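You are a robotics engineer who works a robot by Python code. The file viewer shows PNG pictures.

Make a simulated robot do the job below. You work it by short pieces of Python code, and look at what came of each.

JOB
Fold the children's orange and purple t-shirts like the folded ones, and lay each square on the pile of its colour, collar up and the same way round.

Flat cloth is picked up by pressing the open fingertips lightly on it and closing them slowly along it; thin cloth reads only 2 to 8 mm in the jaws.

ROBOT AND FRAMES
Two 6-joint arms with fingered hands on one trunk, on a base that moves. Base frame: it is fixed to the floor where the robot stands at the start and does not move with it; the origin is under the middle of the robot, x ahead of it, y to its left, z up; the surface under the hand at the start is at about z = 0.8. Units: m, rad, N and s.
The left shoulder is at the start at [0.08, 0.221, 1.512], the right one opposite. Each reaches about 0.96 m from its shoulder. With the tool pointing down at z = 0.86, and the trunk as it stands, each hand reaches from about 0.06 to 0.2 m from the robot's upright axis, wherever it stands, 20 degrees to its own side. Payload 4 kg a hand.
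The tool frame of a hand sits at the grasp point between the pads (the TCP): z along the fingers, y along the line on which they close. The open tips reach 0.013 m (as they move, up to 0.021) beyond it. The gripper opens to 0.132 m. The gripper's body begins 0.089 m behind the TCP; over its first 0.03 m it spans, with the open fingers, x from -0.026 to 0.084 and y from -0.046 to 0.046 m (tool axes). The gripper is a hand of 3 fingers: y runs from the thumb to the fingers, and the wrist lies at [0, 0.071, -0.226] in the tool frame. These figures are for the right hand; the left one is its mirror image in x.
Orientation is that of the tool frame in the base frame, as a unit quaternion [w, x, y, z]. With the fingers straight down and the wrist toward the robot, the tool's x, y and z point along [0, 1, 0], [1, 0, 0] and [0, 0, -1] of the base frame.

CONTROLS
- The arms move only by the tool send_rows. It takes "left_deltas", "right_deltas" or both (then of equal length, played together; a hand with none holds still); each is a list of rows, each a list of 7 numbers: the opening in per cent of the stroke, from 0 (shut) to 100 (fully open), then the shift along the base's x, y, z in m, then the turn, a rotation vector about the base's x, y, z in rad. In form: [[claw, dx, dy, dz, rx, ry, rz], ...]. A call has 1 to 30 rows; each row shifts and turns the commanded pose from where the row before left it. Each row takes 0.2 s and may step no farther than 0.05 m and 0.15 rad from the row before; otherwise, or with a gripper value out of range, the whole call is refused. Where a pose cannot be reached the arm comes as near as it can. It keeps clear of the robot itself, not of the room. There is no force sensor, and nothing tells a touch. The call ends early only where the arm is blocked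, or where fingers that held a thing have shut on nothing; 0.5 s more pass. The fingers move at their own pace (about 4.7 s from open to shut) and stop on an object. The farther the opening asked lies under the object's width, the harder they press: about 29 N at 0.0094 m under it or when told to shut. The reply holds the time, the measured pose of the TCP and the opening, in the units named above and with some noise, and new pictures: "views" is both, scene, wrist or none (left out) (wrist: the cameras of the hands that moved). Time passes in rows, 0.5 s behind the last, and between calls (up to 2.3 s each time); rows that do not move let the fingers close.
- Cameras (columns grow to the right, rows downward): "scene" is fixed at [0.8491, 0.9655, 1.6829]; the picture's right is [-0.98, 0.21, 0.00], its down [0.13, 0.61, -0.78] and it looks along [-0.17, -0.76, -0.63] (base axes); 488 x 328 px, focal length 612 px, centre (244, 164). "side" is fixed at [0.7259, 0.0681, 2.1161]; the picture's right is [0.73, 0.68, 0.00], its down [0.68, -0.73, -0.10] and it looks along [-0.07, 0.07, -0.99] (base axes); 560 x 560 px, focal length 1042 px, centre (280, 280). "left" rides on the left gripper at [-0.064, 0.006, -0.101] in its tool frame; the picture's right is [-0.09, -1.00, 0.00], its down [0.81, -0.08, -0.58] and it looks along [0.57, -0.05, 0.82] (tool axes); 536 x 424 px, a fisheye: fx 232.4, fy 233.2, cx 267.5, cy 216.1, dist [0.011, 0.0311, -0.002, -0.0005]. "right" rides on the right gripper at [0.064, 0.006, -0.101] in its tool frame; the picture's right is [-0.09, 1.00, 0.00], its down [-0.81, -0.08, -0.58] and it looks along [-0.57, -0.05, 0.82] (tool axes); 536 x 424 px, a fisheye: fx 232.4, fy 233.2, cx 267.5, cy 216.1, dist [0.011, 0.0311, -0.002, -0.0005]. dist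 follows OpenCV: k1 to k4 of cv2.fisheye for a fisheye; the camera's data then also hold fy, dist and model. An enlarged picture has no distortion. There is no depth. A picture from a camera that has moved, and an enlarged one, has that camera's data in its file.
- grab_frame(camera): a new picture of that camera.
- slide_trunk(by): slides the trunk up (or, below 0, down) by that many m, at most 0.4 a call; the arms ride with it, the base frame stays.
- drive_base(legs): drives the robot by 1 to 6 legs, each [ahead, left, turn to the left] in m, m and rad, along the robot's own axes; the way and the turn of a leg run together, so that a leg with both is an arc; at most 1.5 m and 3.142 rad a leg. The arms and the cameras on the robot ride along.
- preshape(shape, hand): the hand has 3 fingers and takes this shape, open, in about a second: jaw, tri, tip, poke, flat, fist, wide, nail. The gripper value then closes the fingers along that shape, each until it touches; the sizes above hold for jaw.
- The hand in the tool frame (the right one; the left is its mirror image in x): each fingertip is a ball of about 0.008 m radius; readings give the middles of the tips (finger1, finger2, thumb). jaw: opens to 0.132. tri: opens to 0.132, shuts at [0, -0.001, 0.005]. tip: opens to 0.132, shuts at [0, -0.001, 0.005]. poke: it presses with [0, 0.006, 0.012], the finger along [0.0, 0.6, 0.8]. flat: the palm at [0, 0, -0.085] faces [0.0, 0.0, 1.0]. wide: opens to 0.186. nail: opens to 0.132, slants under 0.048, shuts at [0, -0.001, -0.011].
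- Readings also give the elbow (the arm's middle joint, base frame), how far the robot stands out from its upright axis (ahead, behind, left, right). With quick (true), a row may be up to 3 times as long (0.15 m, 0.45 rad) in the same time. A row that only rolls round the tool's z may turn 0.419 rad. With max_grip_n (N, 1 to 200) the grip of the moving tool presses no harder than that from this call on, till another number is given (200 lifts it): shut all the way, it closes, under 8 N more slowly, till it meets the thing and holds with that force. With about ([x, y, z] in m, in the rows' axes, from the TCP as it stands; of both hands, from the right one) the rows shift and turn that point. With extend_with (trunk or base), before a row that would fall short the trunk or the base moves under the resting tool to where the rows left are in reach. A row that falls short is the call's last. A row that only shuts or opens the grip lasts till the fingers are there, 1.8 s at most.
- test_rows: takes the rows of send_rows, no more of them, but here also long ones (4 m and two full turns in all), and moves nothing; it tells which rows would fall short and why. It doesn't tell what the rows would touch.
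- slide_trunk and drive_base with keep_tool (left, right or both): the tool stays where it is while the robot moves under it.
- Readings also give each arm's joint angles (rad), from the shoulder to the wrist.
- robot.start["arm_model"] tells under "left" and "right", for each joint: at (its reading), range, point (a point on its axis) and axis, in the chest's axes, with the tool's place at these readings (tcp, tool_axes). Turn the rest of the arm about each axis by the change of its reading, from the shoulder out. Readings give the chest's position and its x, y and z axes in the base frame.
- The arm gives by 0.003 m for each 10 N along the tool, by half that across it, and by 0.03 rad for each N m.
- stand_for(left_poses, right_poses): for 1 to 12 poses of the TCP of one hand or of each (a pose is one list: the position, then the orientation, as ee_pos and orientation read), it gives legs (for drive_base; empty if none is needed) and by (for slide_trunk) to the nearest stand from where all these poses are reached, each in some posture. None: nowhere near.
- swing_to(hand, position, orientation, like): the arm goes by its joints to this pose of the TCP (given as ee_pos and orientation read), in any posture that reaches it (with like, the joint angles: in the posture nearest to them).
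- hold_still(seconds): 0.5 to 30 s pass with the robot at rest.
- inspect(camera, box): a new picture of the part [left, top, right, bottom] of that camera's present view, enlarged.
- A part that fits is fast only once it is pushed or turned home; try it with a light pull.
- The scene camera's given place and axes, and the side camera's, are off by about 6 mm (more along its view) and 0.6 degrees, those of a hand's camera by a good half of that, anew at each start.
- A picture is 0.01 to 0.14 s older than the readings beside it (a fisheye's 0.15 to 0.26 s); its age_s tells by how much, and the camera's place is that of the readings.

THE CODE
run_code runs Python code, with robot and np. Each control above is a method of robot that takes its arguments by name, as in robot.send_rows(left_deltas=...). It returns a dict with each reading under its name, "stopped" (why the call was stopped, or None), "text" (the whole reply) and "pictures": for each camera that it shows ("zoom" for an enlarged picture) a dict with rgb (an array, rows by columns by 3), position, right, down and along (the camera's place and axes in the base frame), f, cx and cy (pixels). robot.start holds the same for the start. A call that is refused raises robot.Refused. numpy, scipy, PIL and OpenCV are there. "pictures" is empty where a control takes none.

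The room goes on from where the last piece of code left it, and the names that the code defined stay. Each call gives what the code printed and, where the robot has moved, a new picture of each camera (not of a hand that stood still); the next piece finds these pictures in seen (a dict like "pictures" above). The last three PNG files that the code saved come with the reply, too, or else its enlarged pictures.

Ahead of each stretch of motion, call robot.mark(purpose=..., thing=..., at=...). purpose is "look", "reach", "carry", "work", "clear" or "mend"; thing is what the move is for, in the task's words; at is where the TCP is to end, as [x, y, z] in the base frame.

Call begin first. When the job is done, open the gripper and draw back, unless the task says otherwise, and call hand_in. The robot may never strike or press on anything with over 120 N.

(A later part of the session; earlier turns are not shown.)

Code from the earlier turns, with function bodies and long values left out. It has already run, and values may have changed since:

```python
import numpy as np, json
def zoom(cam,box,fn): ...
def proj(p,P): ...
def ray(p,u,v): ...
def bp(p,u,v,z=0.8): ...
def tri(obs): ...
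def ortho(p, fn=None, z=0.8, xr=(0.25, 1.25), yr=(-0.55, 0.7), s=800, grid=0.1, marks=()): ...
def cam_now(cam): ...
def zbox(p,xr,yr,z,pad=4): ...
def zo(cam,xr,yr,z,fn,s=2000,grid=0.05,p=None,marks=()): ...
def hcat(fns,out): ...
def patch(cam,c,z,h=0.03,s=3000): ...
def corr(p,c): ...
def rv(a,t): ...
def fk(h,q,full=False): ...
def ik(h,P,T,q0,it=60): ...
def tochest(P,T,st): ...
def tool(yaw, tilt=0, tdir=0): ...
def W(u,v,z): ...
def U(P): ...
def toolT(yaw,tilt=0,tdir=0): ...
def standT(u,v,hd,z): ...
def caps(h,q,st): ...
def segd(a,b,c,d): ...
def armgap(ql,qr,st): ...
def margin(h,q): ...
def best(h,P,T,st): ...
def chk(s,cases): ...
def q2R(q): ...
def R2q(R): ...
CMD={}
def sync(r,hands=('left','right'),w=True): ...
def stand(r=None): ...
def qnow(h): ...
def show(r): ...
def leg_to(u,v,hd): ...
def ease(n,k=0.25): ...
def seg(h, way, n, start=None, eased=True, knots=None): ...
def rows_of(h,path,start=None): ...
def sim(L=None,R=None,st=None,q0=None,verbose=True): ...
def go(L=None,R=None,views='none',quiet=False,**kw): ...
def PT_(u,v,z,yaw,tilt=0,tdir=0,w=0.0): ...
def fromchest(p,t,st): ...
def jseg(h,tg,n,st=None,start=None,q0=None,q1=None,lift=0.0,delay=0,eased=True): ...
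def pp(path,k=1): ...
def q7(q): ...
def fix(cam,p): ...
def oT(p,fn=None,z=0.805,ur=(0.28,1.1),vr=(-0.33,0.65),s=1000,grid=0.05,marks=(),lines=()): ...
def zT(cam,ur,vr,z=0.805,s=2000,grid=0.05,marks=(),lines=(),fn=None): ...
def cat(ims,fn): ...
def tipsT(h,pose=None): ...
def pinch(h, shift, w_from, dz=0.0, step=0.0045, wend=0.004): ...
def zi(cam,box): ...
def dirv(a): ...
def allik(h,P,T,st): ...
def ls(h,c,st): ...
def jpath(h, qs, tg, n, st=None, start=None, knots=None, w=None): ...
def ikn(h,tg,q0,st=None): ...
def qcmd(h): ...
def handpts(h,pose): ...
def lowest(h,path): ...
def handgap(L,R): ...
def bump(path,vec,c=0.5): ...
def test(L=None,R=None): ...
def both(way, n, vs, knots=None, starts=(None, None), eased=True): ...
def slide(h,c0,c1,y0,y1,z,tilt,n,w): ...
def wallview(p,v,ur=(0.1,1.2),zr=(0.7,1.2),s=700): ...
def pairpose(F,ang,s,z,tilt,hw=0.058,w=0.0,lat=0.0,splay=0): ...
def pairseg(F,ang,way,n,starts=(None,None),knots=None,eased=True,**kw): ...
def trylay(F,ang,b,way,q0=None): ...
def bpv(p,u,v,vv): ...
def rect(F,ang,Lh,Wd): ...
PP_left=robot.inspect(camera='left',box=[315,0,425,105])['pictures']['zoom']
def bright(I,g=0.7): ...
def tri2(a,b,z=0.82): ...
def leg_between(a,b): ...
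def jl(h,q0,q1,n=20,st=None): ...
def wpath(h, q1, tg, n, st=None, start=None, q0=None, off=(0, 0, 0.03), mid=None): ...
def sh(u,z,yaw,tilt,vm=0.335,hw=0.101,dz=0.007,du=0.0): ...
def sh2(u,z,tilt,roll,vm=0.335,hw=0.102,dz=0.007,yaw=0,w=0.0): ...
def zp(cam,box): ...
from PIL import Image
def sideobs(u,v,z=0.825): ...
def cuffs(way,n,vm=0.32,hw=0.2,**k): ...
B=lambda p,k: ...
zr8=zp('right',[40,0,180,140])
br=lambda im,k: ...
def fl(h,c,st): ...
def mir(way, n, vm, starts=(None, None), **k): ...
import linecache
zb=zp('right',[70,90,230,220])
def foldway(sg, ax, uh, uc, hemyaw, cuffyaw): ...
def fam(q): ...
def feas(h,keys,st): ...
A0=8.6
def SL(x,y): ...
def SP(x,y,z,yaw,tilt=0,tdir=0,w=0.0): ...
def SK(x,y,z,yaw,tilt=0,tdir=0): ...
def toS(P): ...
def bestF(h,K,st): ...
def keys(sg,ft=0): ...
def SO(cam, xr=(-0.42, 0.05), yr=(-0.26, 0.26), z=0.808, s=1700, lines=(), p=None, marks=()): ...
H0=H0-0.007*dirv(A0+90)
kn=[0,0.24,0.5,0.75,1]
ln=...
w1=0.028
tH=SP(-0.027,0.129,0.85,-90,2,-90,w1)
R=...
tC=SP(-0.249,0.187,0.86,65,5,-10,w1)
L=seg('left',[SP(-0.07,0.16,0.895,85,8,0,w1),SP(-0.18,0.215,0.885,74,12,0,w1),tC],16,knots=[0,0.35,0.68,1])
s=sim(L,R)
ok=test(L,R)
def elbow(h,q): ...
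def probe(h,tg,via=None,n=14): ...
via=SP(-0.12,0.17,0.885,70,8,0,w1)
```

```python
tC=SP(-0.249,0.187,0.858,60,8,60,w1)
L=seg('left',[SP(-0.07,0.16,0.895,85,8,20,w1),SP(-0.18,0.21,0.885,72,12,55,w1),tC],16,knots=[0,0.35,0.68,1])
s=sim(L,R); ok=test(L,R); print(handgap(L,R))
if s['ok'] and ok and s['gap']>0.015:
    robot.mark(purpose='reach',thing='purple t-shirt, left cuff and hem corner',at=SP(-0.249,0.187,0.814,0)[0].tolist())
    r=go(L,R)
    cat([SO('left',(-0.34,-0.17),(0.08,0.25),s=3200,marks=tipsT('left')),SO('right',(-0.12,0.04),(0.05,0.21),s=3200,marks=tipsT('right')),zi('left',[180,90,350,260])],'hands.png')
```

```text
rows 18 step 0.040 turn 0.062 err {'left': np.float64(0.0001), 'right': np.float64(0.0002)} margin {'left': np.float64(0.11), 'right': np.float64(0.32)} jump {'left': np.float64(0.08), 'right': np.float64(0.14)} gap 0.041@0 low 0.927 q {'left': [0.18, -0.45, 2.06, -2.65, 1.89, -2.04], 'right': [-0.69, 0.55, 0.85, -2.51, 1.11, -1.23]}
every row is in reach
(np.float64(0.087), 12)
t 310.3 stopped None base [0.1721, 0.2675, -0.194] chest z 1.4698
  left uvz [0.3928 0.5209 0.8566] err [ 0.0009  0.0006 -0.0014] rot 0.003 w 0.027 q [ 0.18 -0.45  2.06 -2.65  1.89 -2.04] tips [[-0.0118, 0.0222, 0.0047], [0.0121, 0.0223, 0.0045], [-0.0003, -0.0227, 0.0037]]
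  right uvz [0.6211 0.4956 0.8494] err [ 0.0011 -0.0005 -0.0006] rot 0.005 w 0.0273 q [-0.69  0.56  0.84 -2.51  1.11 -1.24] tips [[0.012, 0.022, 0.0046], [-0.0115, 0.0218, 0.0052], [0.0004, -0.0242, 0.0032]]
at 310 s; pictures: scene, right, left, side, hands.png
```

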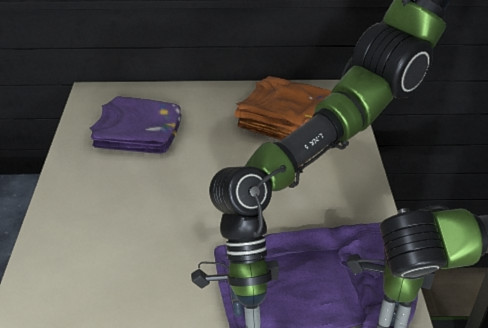

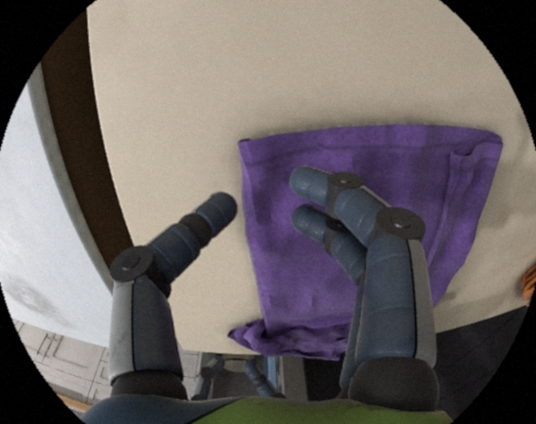

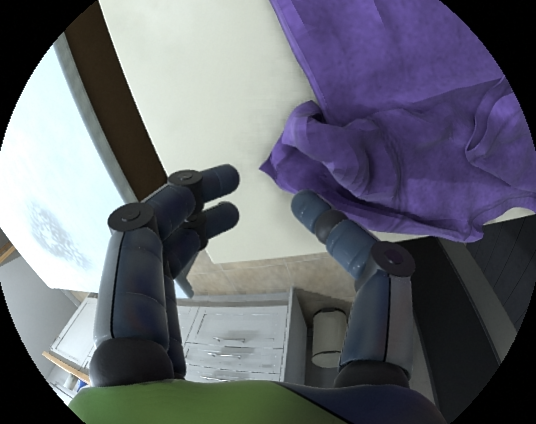

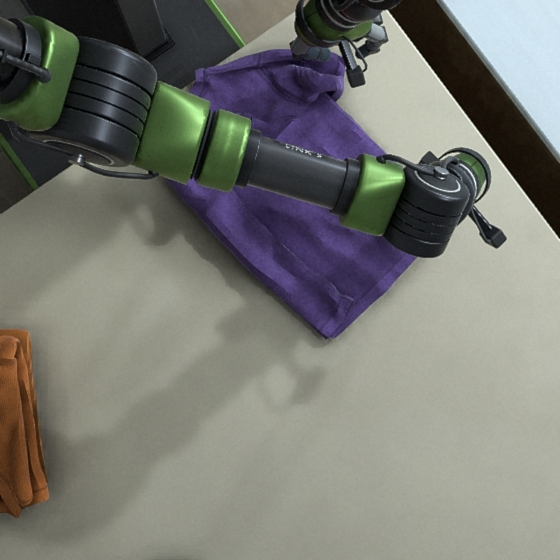

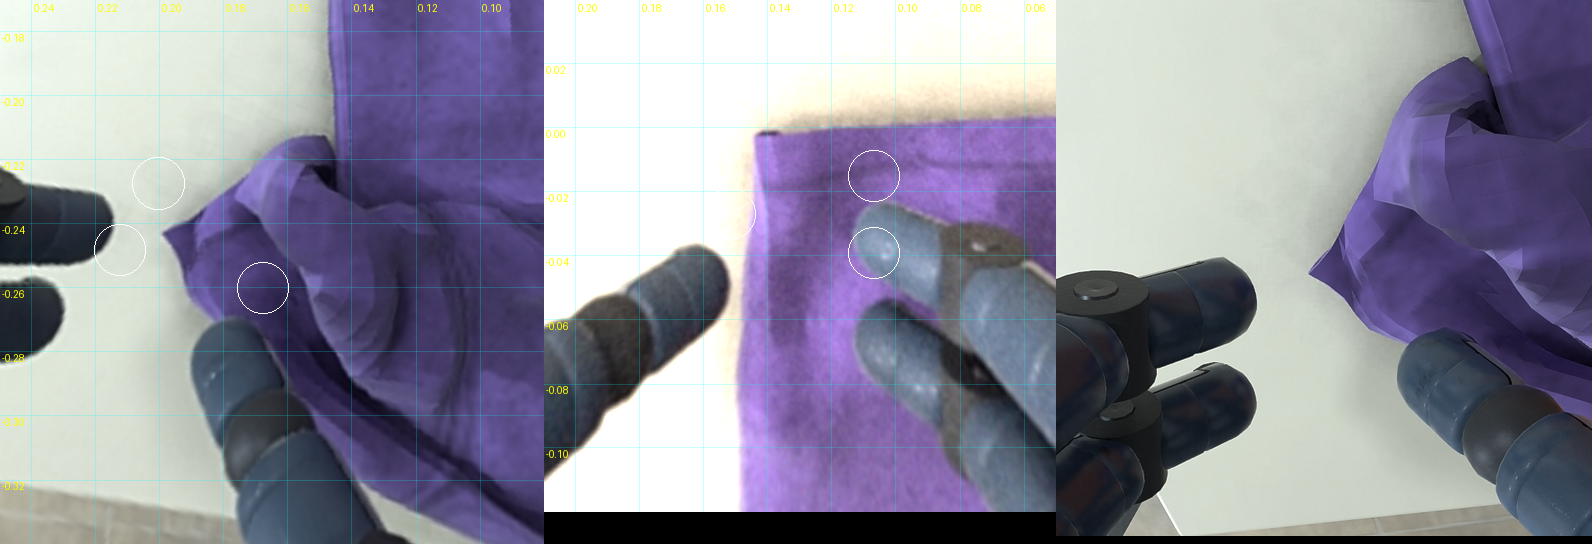

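```python
L=seg('left',[SP(-0.252,0.184,0.8145,60,1,-120,w1)],6); R=seg('right',[SP(-0.027,0.131,0.8145,-90,2,-90,w1)],6)
sv=dict(CMD); CMD['left']=L[-1]; CMD['right']=R[-1]
PL=pinch('left',0.3*dirv(A0+60),w1); PR=pinch('right',0.9*dirv(A0-90),w1)
PL2=seg('left',[SP(-0.268,0.198,0.838,60,9,70),SP(-0.285,0.203,0.855,60,14,70)],7,start=PL[-1],knots=[0,0.55,1]); CMD.update(sv)
s=sim(L+PL+PL2,R+PR); ok=test(L+PL+PL2,R+PR)
if s['ok'] and ok:
    r=go(L,R,quiet=True)
    robot.mark(purpose='work',thing='purple t-shirt: pinch left cuff and hem corner, draw the sleeve out',at=PL2[-1][0].tolist())
    r=go(PL+PL2,PR)
    print(toS(U(CMD['left'][0])),toS(U(CMD['right'][0])))
    cat([zi('left',[200,40,460,300]),br(zi('right',[190,110,350,270]),1.5)],'hands.png')
    SO('side',yr=(-0.14,0.26),lines=ln,s=1700).save('zs.png')
```

```text
rows 20 step 0.010 turn 0.056 err {'left': np.float64(0.0002), 'right': np.float64(0.0001)} margin {'left': np.float64(0.08), 'right': np.float64(0.36)} jump {'left': np.float64(0.05), 'right': np.float64(0.05)} gap 0.097@5 low 0.891 q {'left': [0.14, -0.56, 2.12, -2.75, 1.81, -2.03], 'right': [-0.68, 0.6, 0.66, -2.46, 1.01, -1.34]}
every row is in reach
t 315.3 stopped None base [0.1721, 0.2675, -0.194] chest z 1.4698
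  left uvz [0.3554 0.5316 0.8536] err [ 0.0015  0.0009 -0.0014] rot 0.004 w 0.0086 q [ 0.14 -0.56  2.12 -2.75  1.82 -2.03] tips [[-0.0119, 0.0072, 0.003], [0.0122, 0.0072, 0.0025], [-0.0007, -0.0042, -0.0008]]
  right uvz [0.6225 0.4877 0.8137] err [ 0.0011  0.0003 -0.0008] rot 0.005 w 0.0105 q [-0.68  0.61  0.65 -2.46  1.01 -1.35] tips [[0.0127, 0.0072, 0.0027], [-0.0121, 0.0081, 0.003], [-0.0005, -0.0047, -0.0014]]
[-0.285  0.203] [-0.027   0.1202]
at 315 s; pictures: scene, right, left, side, hands.png, zs.png
```

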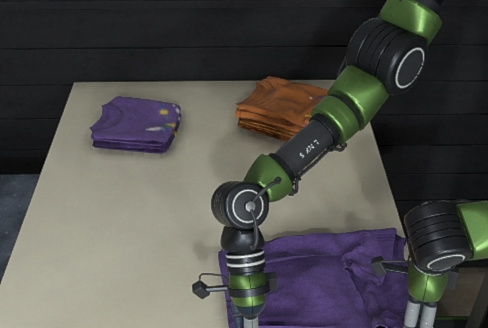

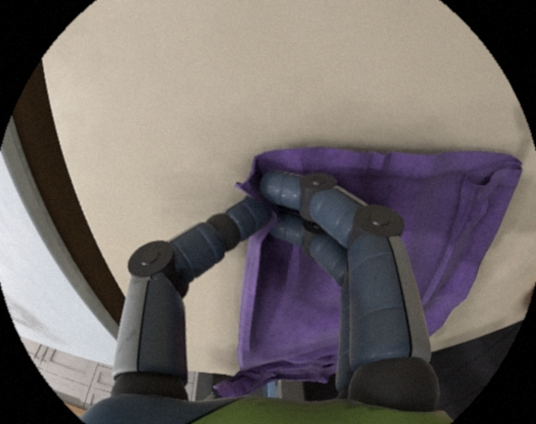

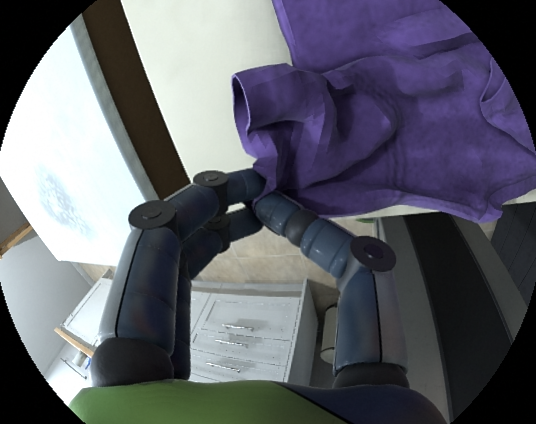

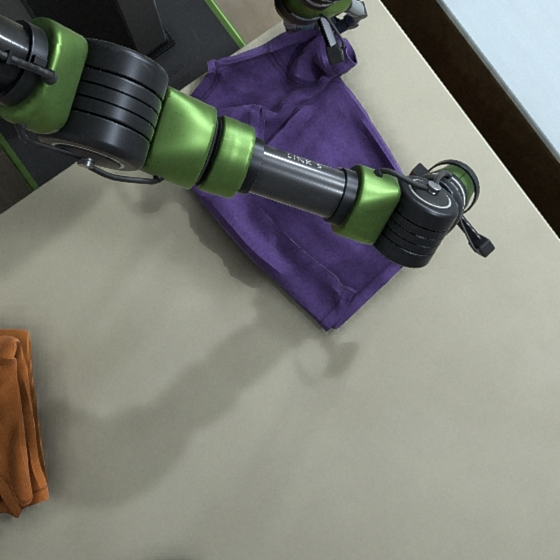

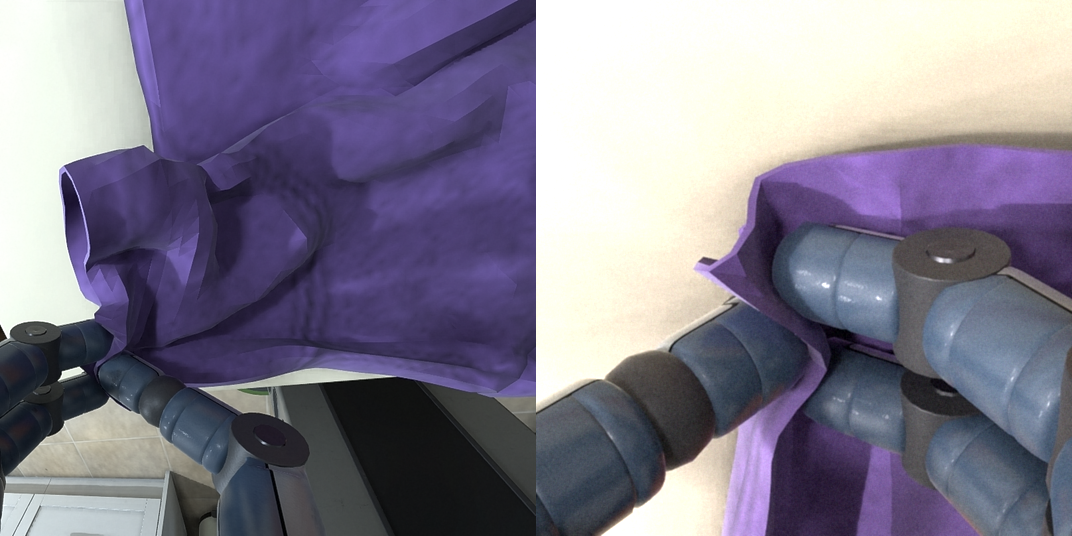

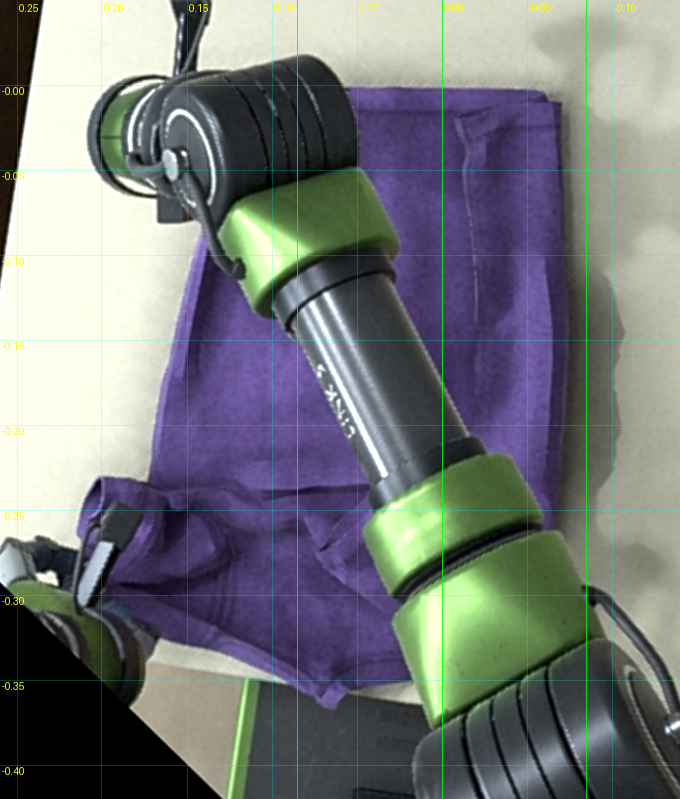

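```python
H0=H0+0.009*dirv(A0+90); A0=A0-2.1
print(toS(U(CMD['left'][0])),toS(U(CMD['right'][0])))
xh=-0.031; xc=-0.289
R=seg('right',[SP(xh,0.106,0.833,-89,2,90),SP(xh,0.091,0.845,-90,10,90),SP(xh,0.073,0.843,-90,16,90),SP(xh,0.058,0.833,-90,20,90)],16,knots=kn)
L=seg('left',[SP(xc,0.158,0.882,62,15,60),SP(xc,0.105,0.907,62,16,50),SP(xc,0.04,0.899,62,17,52),SP(xc,-0.006,0.850,60,17,58)],16,knots=kn)
s=sim(L,R); print(handgap(L,R),[round(float(np.linalg.norm(a[0]-b[0])),3) for a,b in zip(L,R)][::2])
if s['ok'] and test(L,R):
    robot.mark(purpose='work',thing='purple t-shirt: fold the left side in',at=L[-1][0].tolist())
    r=go(L,R)
    cat([SO('side',yr=(-0.18,0.22),lines=ln,s=1500),SO('scene',yr=(-0.18,0.22),lines=ln,s=1500)],'zs.png')
    cat([SO('right',(-0.2,0.04),(-0.12,0.14),lines=ln,s=2200),SO('left',(-0.40,-0.12),(-0.12,0.14),lines=ln,s=2200)],'hands.png')
```

```text
[-0.2919  0.1834] [-0.0311  0.1101]
rows 16 step 0.022 turn 0.042 err {'left': np.float64(0.0002), 'right': np.float64(0.0002)} margin {'left': np.float64(0.1), 'right': np.float64(0.41)} jump {'left': np.float64(0.11), 'right': np.float64(0.05)} gap 0.067@15 low 0.894 q {'left': [-0.76, -0.36, 1.98, -2.76, 1.48, -1.23], 'right': [-0.45, 0.37, 0.97, -2.05, 1.16, -1.61]}
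(np.float64(0.138), 0) [0.273, 0.271, 0.267, 0.266, 0.265, 0.266, 0.266, 0.266]
every row is in reach
t 319.0 stopped None base [0.1721, 0.2675, -0.194] chest z 1.4698
  left uvz [0.3796 0.3432 0.849 ] err [ 0.0014  0.0004 -0.001 ] rot 0.002 w 0.0084 q [-0.75 -0.35  1.98 -2.77  1.48 -1.24] tips [[-0.0119, 0.0072, 0.003], [0.0122, 0.0072, 0.0025], [-0.0007, -0.0042, -0.0008]]
  right uvz [0.6284 0.435  0.8316] err [ 0.001  -0.0006 -0.0014] rot 0.003 w 0.0103 q [-0.45  0.38  0.96 -2.05  1.17 -1.61] tips [[0.0127, 0.0072, 0.0027], [-0.0121, 0.0081, 0.003], [-0.0005, -0.0047, -0.0014]]
at 319 s; pictures: scene, right, left, side, zs.png, hands.png
```

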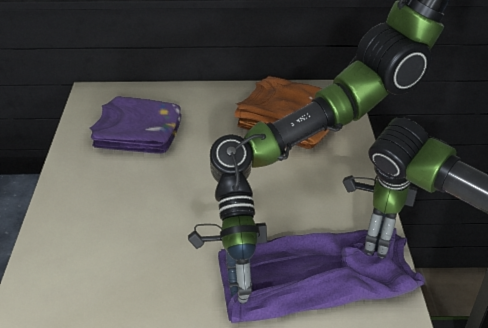

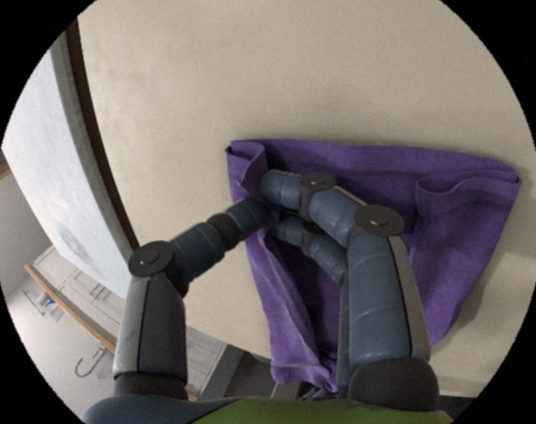

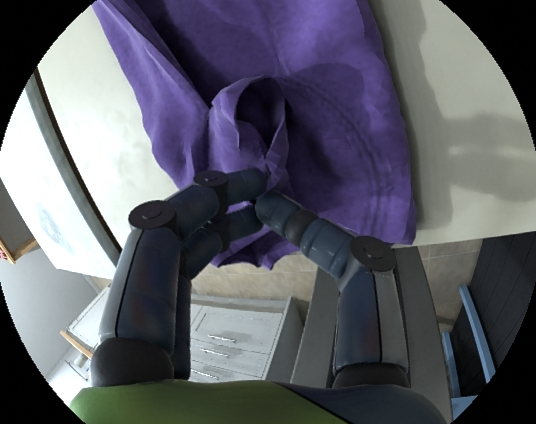

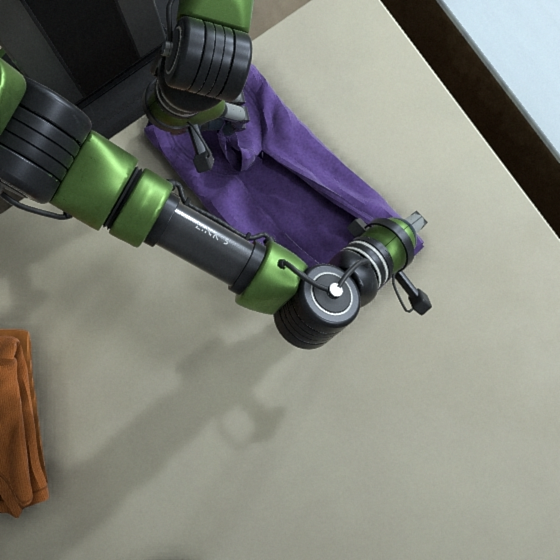

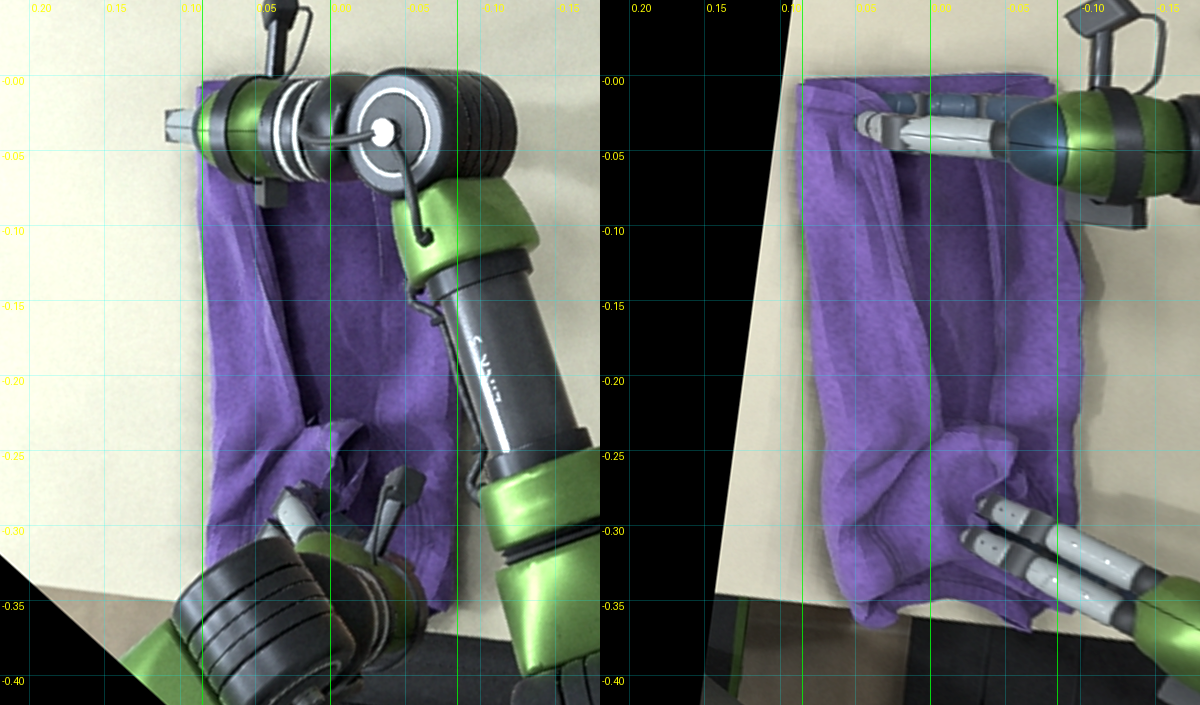

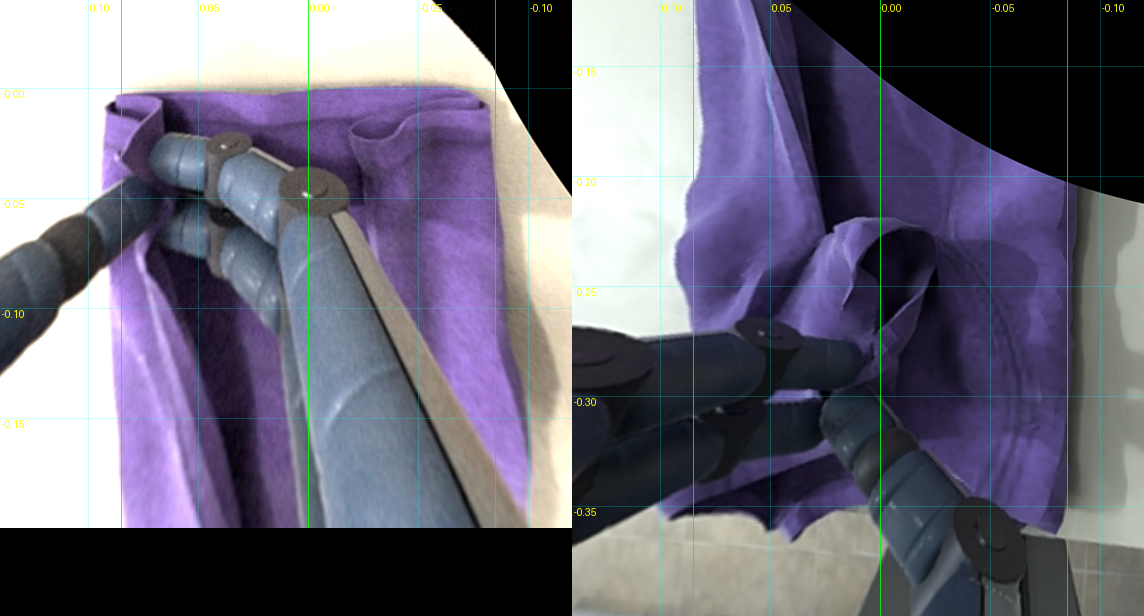

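```python
wo=0.032
R=seg('right',[SP(xh,0.057,0.830,-90,18,90)],2,eased=False); L=seg('left',[SP(xc,0.001,0.842,60,15,58)],2,eased=False)
L+=[(L[-1][0],L[-1][1],wo)]; R+=[(R[-1][0],R[-1][1],wo)]
R+=seg('right',[SP(xh,0.047,0.832,-90,4,90,wo)],4,start=R[-1],eased=False); L+=seg('left',[SP(xc,-0.009,0.843,64,5,58,wo)],4,start=L[-1],eased=False)
R+=seg('right',[SP(xh,0.032,0.832,-90,8,-90,wo),SP(xh,-0.005,0.833,-90,8,-90,wo),SP(-0.035,-0.035,0.90,-90,6,-60,wo)],12,start=R[-1],knots=[0,0.25,0.64,1])
L+=seg('left',[SP(xc+0.002,-0.024,0.841,68,3,-60,wo),SP(xc+0.005,-0.066,0.839,70,5,-70,wo),SP(xc+0.008,-0.066,0.90,70,8,-20,wo)],12,start=L[-1],knots=[0,0.25,0.68,1])
s=sim(L,R); print(handgap(L,R),lowest('left',L),lowest('right',R))
if s['ok'] and test(L,R) and s['gap']>0.012:
    robot.mark(purpose='work',thing='purple t-shirt: smooth the left flap',at=SP(xc,-0.066,0.839,0)[0].tolist())
    r=go(L,R)
    cat([SO('side',yr=(-0.15,0.15),lines=ln,s=1700),SO('scene',yr=(-0.15,0.15),lines=ln,s=1700)],'zs.png')
    cat([SO('right',(-0.2,0.04),(-0.12,0.14),lines=ln,s=2200),SO('left',(-0.40,-0.12),(-0.12,0.14),lines=ln,s=2200)],'hands.png')
```

```text
rows 19 step 0.022 turn 0.076 err {'left': np.float64(0.0002), 'right': np.float64(0.0002)} margin {'left': np.float64(0.12), 'right': np.float64(0.25)} jump {'left': np.float64(0.07), 'right': np.float64(0.1)} gap 0.051@18 low 0.901 q {'left': [-0.71, -0.38, 2.1, -2.57, 1.3, -1.18], 'right': [-0.46, 0.27, 1.44, -2.59, 1.45, -1.23]}
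(np.float64(0.126), 18) 0.8239284235860445 0.8098283095535255
every row is in reach
t 323.9 stopped None base [0.1721, 0.2675, -0.194] chest z 1.4698
  left uvz [0.3941 0.2849 0.8988] err [ 0.0011  0.0009 -0.0012] rot 0.003 w 0.0327 q [-0.7  -0.38  2.1  -2.56  1.31 -1.19] tips [[-0.0124, 0.0237, 0.0048], [0.0119, 0.0237, 0.0051], [0.0001, -0.0246, 0.0047]]
  right uvz [0.6348 0.3415 0.8993] err [ 0.0009 -0.0012 -0.0007] rot 0.006 w 0.0316 q [-0.46  0.28  1.44 -2.59  1.46 -1.23] tips [[0.0122, 0.0236, 0.0062], [-0.0122, 0.0243, 0.0057], [-0.0004, -0.0249, 0.004]]
at 324 s; pictures: scene, right, left, side, zs.png, hands.png
```

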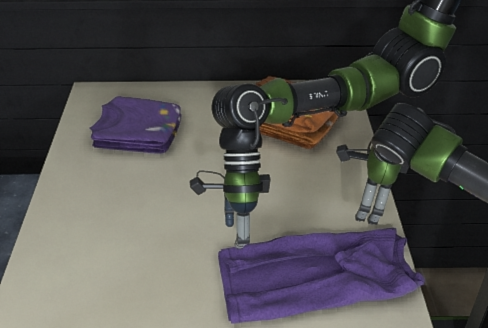

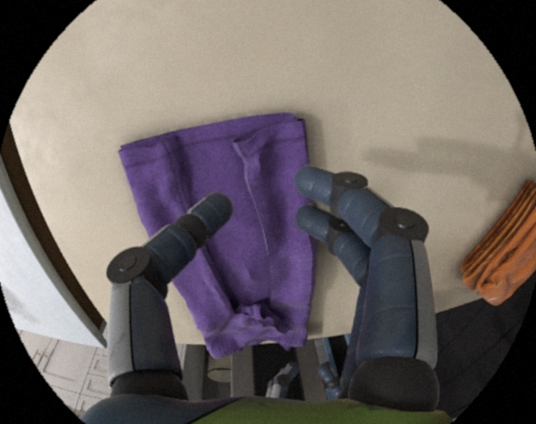

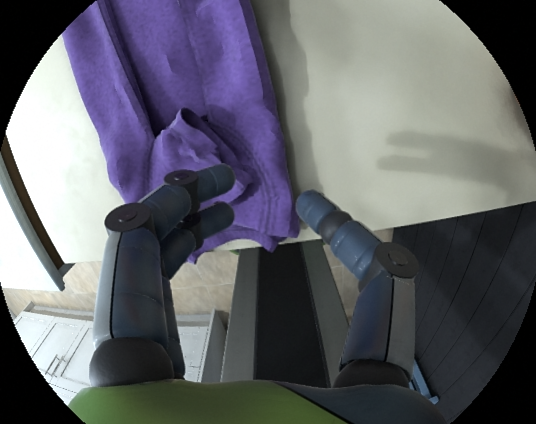

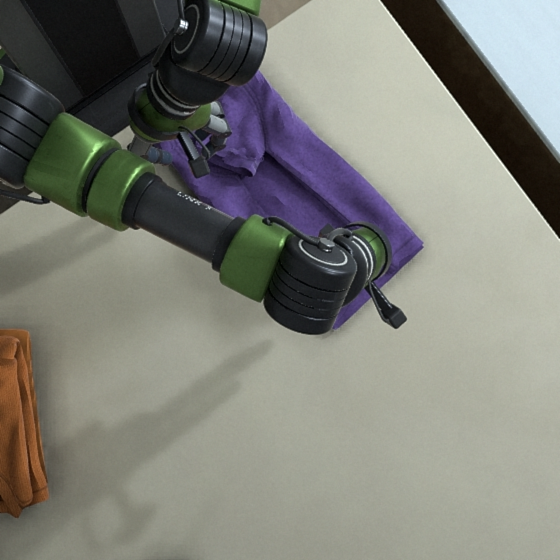

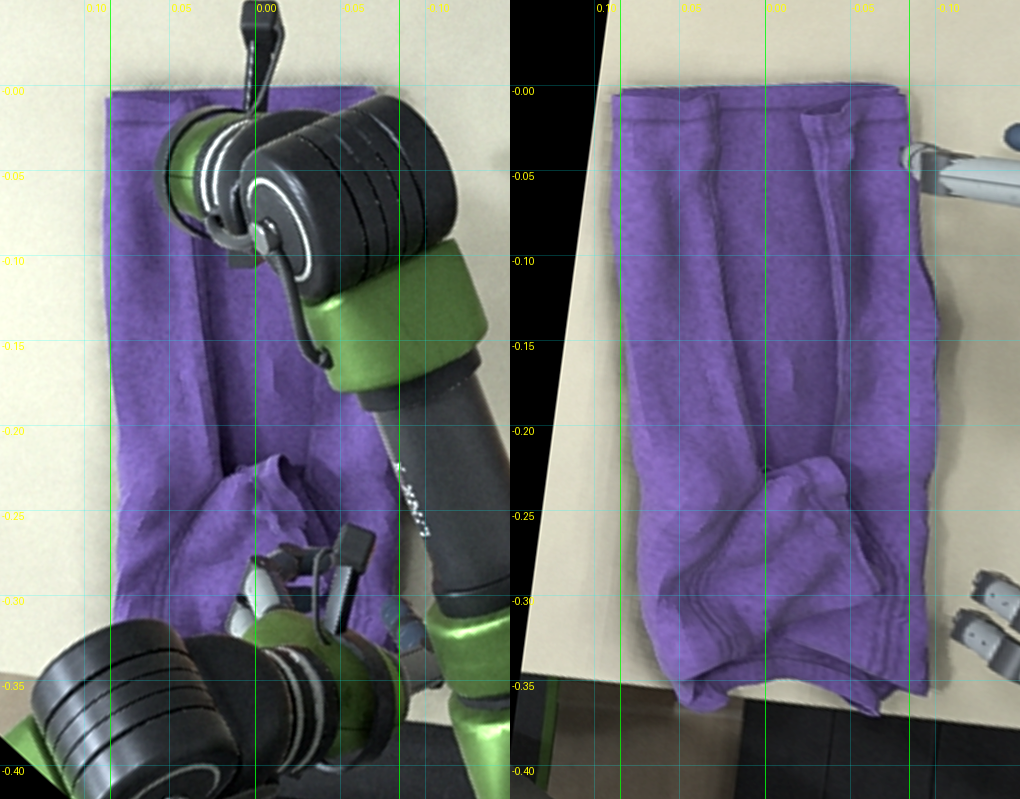

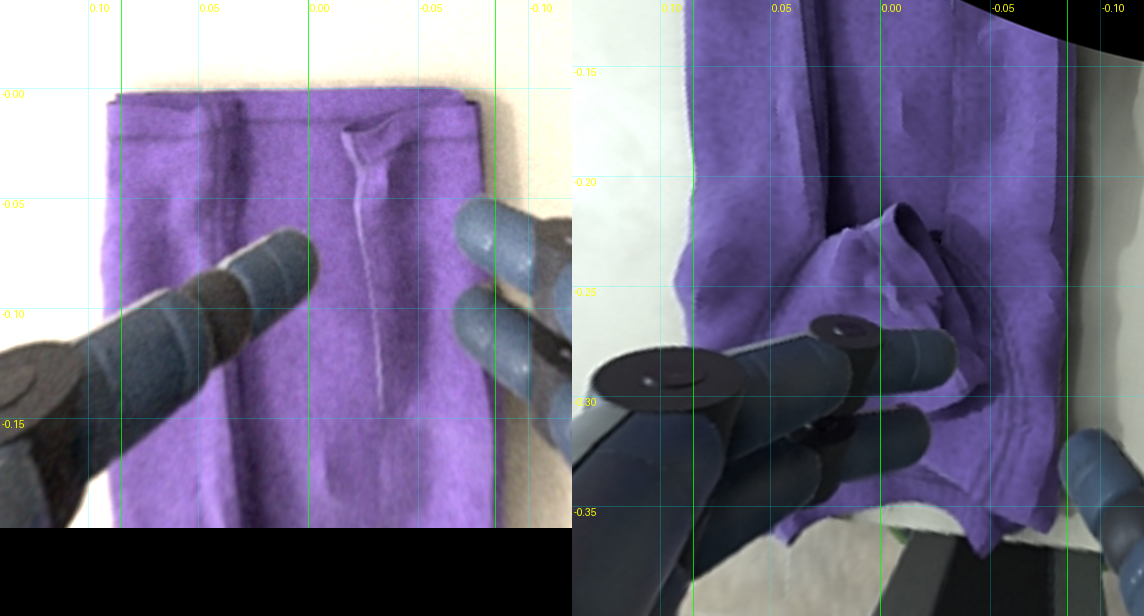

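```python
PS=zp('scene',[80,85,195,165])
Image.fromarray(PS['rgb']).resize((976,656),Image.BICUBIC).save('o1.png')
ur=(0.74,1.02); vr=(-0.23,0.04)
ims=[br(oT(PS,None,0.837,ur,vr,2000,0.02),1.3),oT(PP_left,None,0.837,ur,vr,2000,0.02),br(oT(zb if False else zr8 if False else PS,None,0.80,ur,vr,2000,0.02),1.3)]
cat(ims,'o2.png')
for n in ('pp_s','pp_r','PP_left','PL_purple'): print(n,U(globals()[n]['position']),globals()[n]['rgb'].shape)
cat([Image.fromarray(globals()[n]['rgb']) for n in('pp_s','pp_r','PP_left')],'o3.png')
```

```text
pp_s [0.6435 1.1132 1.6829] (328, 488, 3)
pp_r [0.6732 0.1372 1.1729] (536, 536, 3)
PP_left [0.5028 0.0074 1.1643] (536, 536, 3)
PL_purple [0.5028 0.0074 1.1643] (424, 536, 3)
at 324 s; pictures: o1.png, o2.png, o3.png
```

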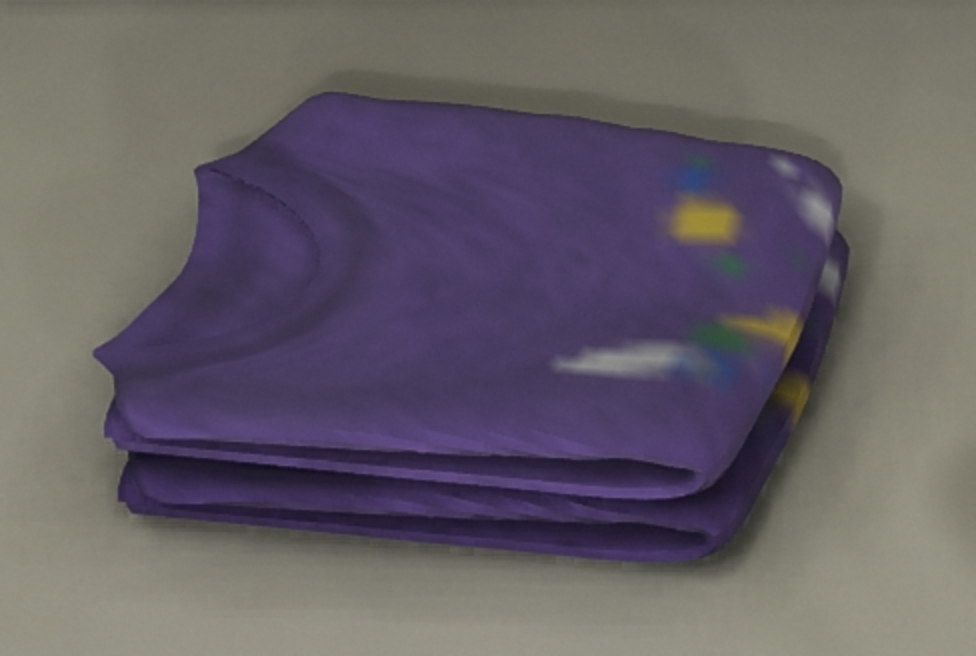

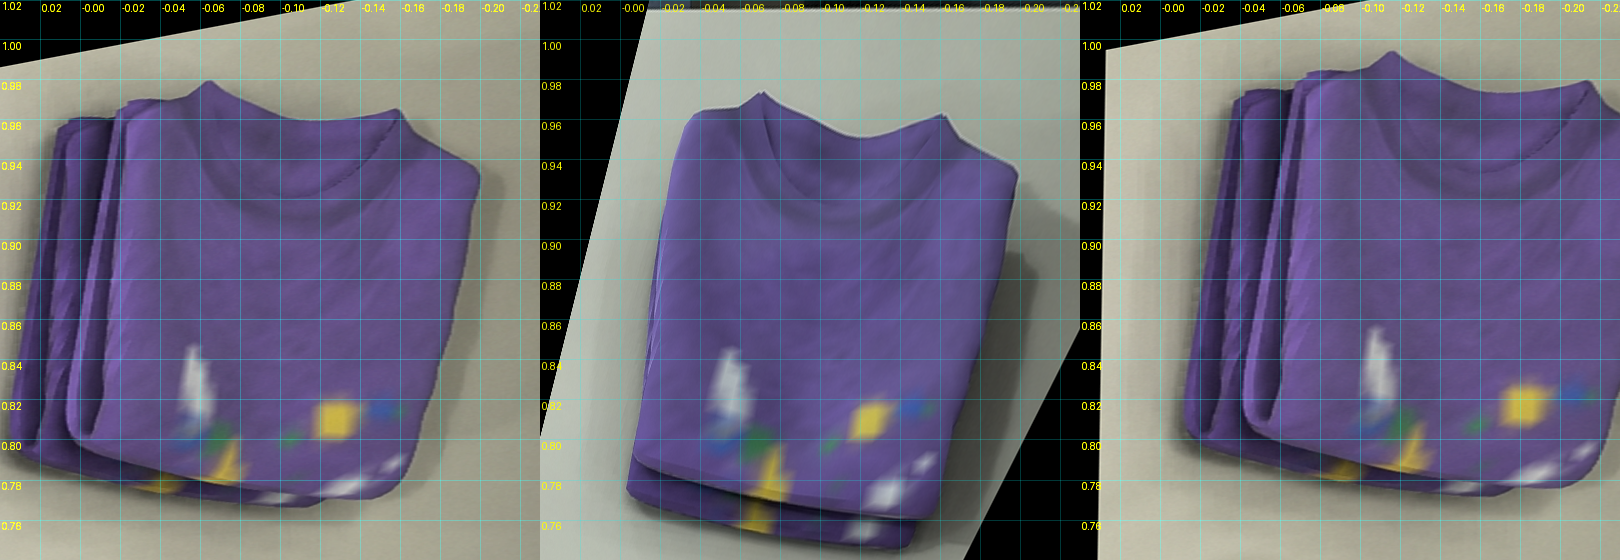

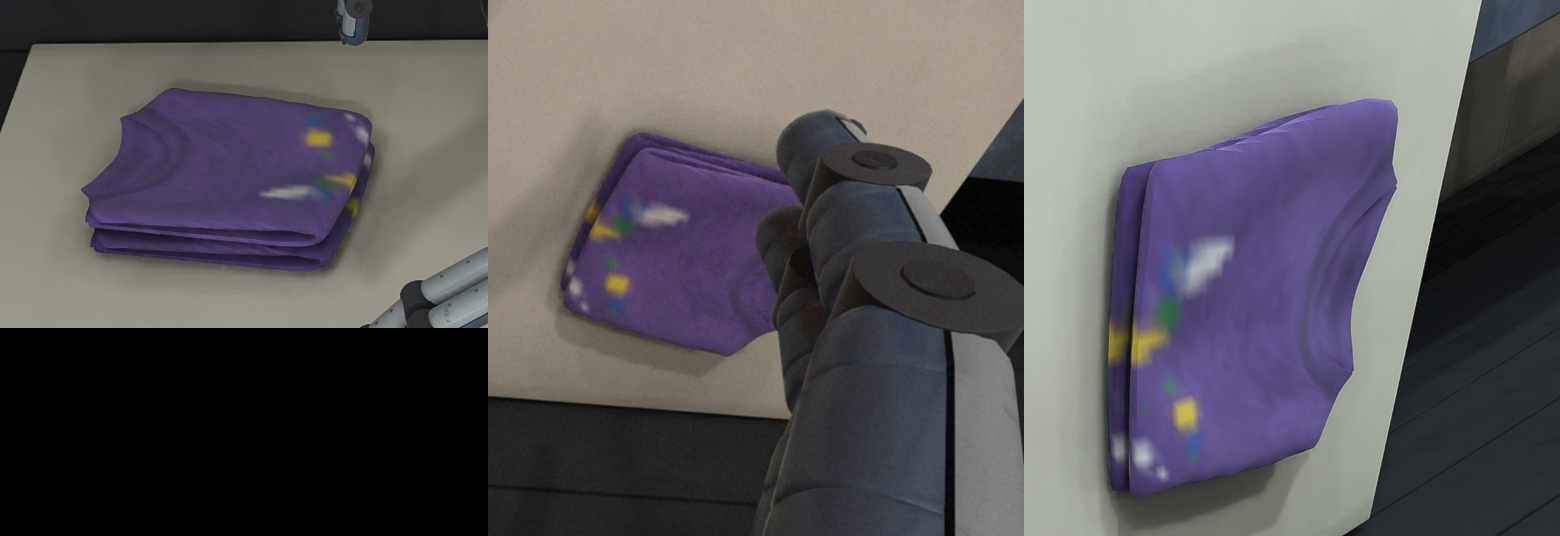

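```python
def hp(x,z,tilt,w=0.0,hw=0.057,y0=0.003): return pairpose(SL(0,y0),A0,x,z,tilt,hw=hw,w=w)
hway=[(-0.012,0.8145,-5),(-0.045,0.865,-5),(-0.10,0.925,0),(-0.18,0.96,6),(-0.26,0.93,12),(-0.315,0.862,16),(-0.325,0.848,14),(-0.385,0.84,0),(-0.37,0.90,10),(-0.19,0.87,-8),(-0.185,0.818,-11)]
def chain(st,way,q0=[-0.4,0.2,1.9,-0.6,-0.8,-2.4]):
    out={}
    for i,h in enumerate(('left','right')):
        try: q=ikn(h,hp(*way[0])[i],q0,st)
        except AssertionError: return None
        Q=[q]
        for k in way[1:]:
            t=hp(*k)[i]; q,e=ik(h,*tochest(t[0],t[1],st),q)
            if e>0.002: return ('fail',h,k)
            Q.append(q)
        out[h]=np.array(Q)
    return out
for cz in (1.40,1.47):
  for bu,bv in [(0.116,0.296),(0.06,0.305),(0.02,0.31),(-0.02,0.31),(-0.02,0.35)]:
    st=standT(bu,bv,0,cz); o=chain(st,hway)
    if isinstance(o,dict):
        print(cz,bu,bv,{h:round(float(min(margin(h,q) for q in o[h])),2) for h in o},'gap',round(min(armgap(a,b,st) for a,b in zip(o['left'],o['right'])),3),np.round(o['left'][0],2),np.round(o['left'][7],2),np.round(o['right'][7],2))
    else: print(cz,bu,bv,o)
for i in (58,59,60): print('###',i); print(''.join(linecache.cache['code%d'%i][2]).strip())
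```

```text
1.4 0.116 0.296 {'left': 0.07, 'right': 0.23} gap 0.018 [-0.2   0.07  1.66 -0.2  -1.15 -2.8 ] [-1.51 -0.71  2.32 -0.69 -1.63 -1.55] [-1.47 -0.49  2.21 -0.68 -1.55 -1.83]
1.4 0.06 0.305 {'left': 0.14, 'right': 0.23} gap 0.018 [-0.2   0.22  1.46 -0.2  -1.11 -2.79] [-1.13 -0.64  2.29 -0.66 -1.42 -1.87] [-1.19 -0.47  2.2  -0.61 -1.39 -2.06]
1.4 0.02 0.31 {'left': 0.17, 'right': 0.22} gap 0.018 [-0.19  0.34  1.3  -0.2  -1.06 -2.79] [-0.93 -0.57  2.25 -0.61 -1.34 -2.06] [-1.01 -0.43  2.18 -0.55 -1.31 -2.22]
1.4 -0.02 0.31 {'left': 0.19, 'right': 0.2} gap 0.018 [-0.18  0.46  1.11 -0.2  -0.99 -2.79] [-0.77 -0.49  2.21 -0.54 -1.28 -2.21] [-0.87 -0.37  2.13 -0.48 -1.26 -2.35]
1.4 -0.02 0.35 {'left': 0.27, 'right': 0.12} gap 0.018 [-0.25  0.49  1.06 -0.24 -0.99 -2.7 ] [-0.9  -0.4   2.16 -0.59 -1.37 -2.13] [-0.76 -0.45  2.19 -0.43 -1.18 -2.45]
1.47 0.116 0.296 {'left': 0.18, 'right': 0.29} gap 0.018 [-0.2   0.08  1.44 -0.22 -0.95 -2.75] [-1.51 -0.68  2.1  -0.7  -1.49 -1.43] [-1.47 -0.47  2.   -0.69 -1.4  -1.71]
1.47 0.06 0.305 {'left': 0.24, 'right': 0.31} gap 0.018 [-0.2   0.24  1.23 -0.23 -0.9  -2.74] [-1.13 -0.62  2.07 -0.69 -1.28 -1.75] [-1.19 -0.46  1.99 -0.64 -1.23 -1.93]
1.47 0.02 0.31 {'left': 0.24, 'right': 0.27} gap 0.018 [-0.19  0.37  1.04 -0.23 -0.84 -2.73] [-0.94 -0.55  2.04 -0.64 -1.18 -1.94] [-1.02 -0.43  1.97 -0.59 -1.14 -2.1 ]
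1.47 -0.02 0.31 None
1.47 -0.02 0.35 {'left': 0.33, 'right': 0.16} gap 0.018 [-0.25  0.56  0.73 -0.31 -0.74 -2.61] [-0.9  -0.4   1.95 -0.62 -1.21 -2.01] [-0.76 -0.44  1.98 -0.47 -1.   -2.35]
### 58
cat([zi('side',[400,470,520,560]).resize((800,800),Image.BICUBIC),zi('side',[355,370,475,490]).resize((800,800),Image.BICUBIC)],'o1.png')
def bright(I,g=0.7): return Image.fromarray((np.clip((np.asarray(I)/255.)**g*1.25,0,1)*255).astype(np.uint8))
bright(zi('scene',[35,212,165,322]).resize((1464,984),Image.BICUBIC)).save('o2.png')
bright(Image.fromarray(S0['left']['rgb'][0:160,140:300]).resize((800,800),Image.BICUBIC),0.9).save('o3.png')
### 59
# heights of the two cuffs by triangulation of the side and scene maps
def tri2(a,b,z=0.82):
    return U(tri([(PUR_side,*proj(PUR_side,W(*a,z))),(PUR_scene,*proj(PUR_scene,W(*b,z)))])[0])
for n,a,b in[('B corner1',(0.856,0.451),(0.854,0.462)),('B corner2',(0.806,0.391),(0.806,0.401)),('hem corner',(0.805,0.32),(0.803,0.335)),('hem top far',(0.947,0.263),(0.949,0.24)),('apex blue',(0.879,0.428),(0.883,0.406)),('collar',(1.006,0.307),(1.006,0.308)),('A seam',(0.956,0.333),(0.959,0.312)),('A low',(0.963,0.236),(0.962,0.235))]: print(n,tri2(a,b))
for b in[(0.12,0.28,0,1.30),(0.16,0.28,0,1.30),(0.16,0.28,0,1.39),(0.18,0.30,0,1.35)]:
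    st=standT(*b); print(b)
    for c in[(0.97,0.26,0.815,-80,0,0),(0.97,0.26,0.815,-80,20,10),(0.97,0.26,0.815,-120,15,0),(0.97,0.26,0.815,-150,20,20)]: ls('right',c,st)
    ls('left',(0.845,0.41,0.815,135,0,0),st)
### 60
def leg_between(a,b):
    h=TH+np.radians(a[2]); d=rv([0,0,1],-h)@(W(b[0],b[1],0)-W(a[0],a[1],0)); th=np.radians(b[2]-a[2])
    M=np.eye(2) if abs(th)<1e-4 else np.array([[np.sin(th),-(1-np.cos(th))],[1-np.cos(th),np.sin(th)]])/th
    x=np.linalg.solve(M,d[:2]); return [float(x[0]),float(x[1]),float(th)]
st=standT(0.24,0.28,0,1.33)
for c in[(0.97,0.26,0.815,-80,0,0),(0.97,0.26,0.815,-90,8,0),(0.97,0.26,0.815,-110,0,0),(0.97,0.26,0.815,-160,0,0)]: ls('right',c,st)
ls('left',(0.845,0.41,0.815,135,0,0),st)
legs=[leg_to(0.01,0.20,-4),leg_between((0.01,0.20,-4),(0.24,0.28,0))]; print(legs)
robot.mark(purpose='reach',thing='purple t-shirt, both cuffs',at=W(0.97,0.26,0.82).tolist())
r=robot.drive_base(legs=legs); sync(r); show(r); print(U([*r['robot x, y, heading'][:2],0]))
at 324 s; pictures: none, as the robot has not moved
```

```python
wh=0.032; st=stand()
tL,tR=hp(-0.013,0.862,-5,wh)
qL=ikn('left',tL,[-0.2,0.08,1.5,-0.22,-0.95,-2.75]); qR=ikn('right',tR,[-0.4,0.2,1.4,-0.4,-0.95,-2.6]); print(np.round(qL,2),np.round(qR,2))
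best=None
for offL in [(-0.03,0.10,0.04),(0,0.14,0.04),(0.02,0.16,0.05)]:
  for offR in [(0,-0.06,0.04),(0.03,-0.10,0.04),(0.05,-0.13,0.05)]:
    L,QL=wpath('left',qL,tL,24,off=offL); R,QR=wpath('right',qR,tR,24,off=offR)
    g=min(armgap(a,b,st) for a,b in zip(QL,QR)); rr=[np.array(rows_of(h,p)) for h,p in(('left',L),('right',R))]
    print(offL,offR,'gap %.3f'%g,handgap(L,R),'low %.3f %.3f'%(lowest('left',L),lowest('right',R)),'turn %.3f'%max(np.linalg.norm(x[:,4:],axis=1).max() for x in rr),'step %.3f'%max(np.linalg.norm(x[:,1:4],axis=1).max() for x in rr),'mg %.2f %.2f'%(min(margin('left',q) for q in QL),min(margin('right',q) for q in QR)))
```

```text
[-0.21  0.06  1.6  -0.2  -1.09 -2.78] [-0.54  0.26  1.34 -0.27 -1.06 -2.65]
(-0.03, 0.1, 0.04) (0, -0.06, 0.04) gap 0.018 (np.float64(0.004), 23) low 0.848 0.848 turn 0.186 step 0.023 mg 0.22 0.31
(-0.03, 0.1, 0.04) (0.03, -0.1, 0.04) gap 0.018 (np.float64(0.004), 23) low 0.848 0.848 turn 0.186 step 0.023 mg 0.22 0.31
(-0.03, 0.1, 0.04) (0.05, -0.13, 0.05) gap 0.018 (np.float64(0.004), 23) low 0.848 0.848 turn 0.186 step 0.023 mg 0.22 0.31
(0, 0.14, 0.04) (0, -0.06, 0.04) gap 0.018 (np.float64(0.004), 23) low 0.848 0.848 turn 0.208 step 0.029 mg 0.22 0.31
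(0, 0.14, 0.04) (0.03, -0.1, 0.04) gap 0.018 (np.float64(0.004), 23) low 0.848 0.848 turn 0.208 step 0.029 mg 0.22 0.31
(0, 0.14, 0.04) (0.05, -0.13, 0.05) gap 0.018 (np.float64(0.004), 23) low 0.848 0.848 turn 0.208 step 0.029 mg 0.22 0.31
(0.02, 0.16, 0.05) (0, -0.06, 0.04) gap 0.018 (np.float64(0.004), 23) low 0.848 0.848 turn 0.219 step 0.033 mg 0.22 0.31
(0.02, 0.16, 0.05) (0.03, -0.1, 0.04) gap 0.018 (np.float64(0.004), 23) low 0.848 0.848 turn 0.219 step 0.033 mg 0.22 0.31
(0.02, 0.16, 0.05) (0.05, -0.13, 0.05) gap 0.018 (np.float64(0.004), 23) low 0.848 0.848 turn 0.219 step 0.033 mg 0.22 0.31
at 324 s; pictures: none, as the robot has not moved
```

```python
def hp(x,z,tilt,w=0.0,hw=0.059,y0=0.003): return pairpose(SL(0,y0),A0,x,z,tilt,hw=hw,w=w)
def hseg(way,n,starts=(None,None),**k):
    PP=[hp(*x) for x in way]
    return seg('left',[p[0] for p in PP],n,start=starts[0],**k),seg('right',[p[1] for p in PP],n,start=starts[1],**k)
tL,tR=hp(-0.013,0.862,-5,wh)
qL=ikn('left',tL,qL); qR=ikn('right',tR,qR)
L,QL=wpath('left',qL,tL,30,off=(-0.03,0.08,0.035)); R,QR=wpath('right',qR,tR,30,off=(0,-0.06,0.035))
s=sim(L,R); print(handgap(L,R)); ok=test(L,R)
idx=list(range(1,30,2))+[29]
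K=[hp(*k) for k in hway]
t=robot.test_rows(left_deltas=rows_of('left',[L[i] for i in idx]+[k[0] for k in K]),right_deltas=rows_of('right',[R[i] for i in idx]+[k[1] for k in K]))['text']; print(len(idx),t[:900])
```

```text
rows 30 step 0.016 turn 0.144 err {'left': np.float64(0.0002), 'right': np.float64(0.0002)} margin {'left': np.float64(0.22), 'right': np.float64(0.3)} jump {'left': np.float64(0.14), 'right': np.float64(0.15)} gap 0.022@29 low 0.939 q {'left': [-0.2, 0.06, 1.6, -0.2, -1.09, -2.79], 'right': [-0.53, 0.26, 1.34, -0.27, -1.06, -2.65]}
(np.float64(0.008), 29)
every row is in reach
16 every row is in reach
left fingertips at the last pose, as now bent (base frame): [[0.525, 0.336, 0.816], [0.523, 0.312, 0.816], [0.572, 0.319, 0.808]]
right fingertips at the last pose, as now bent (base frame): [[0.513, 0.192, 0.816], [0.515, 0.216, 0.816], [0.562, 0.2, 0.809]]
at 324 s; pictures: scene, side
```

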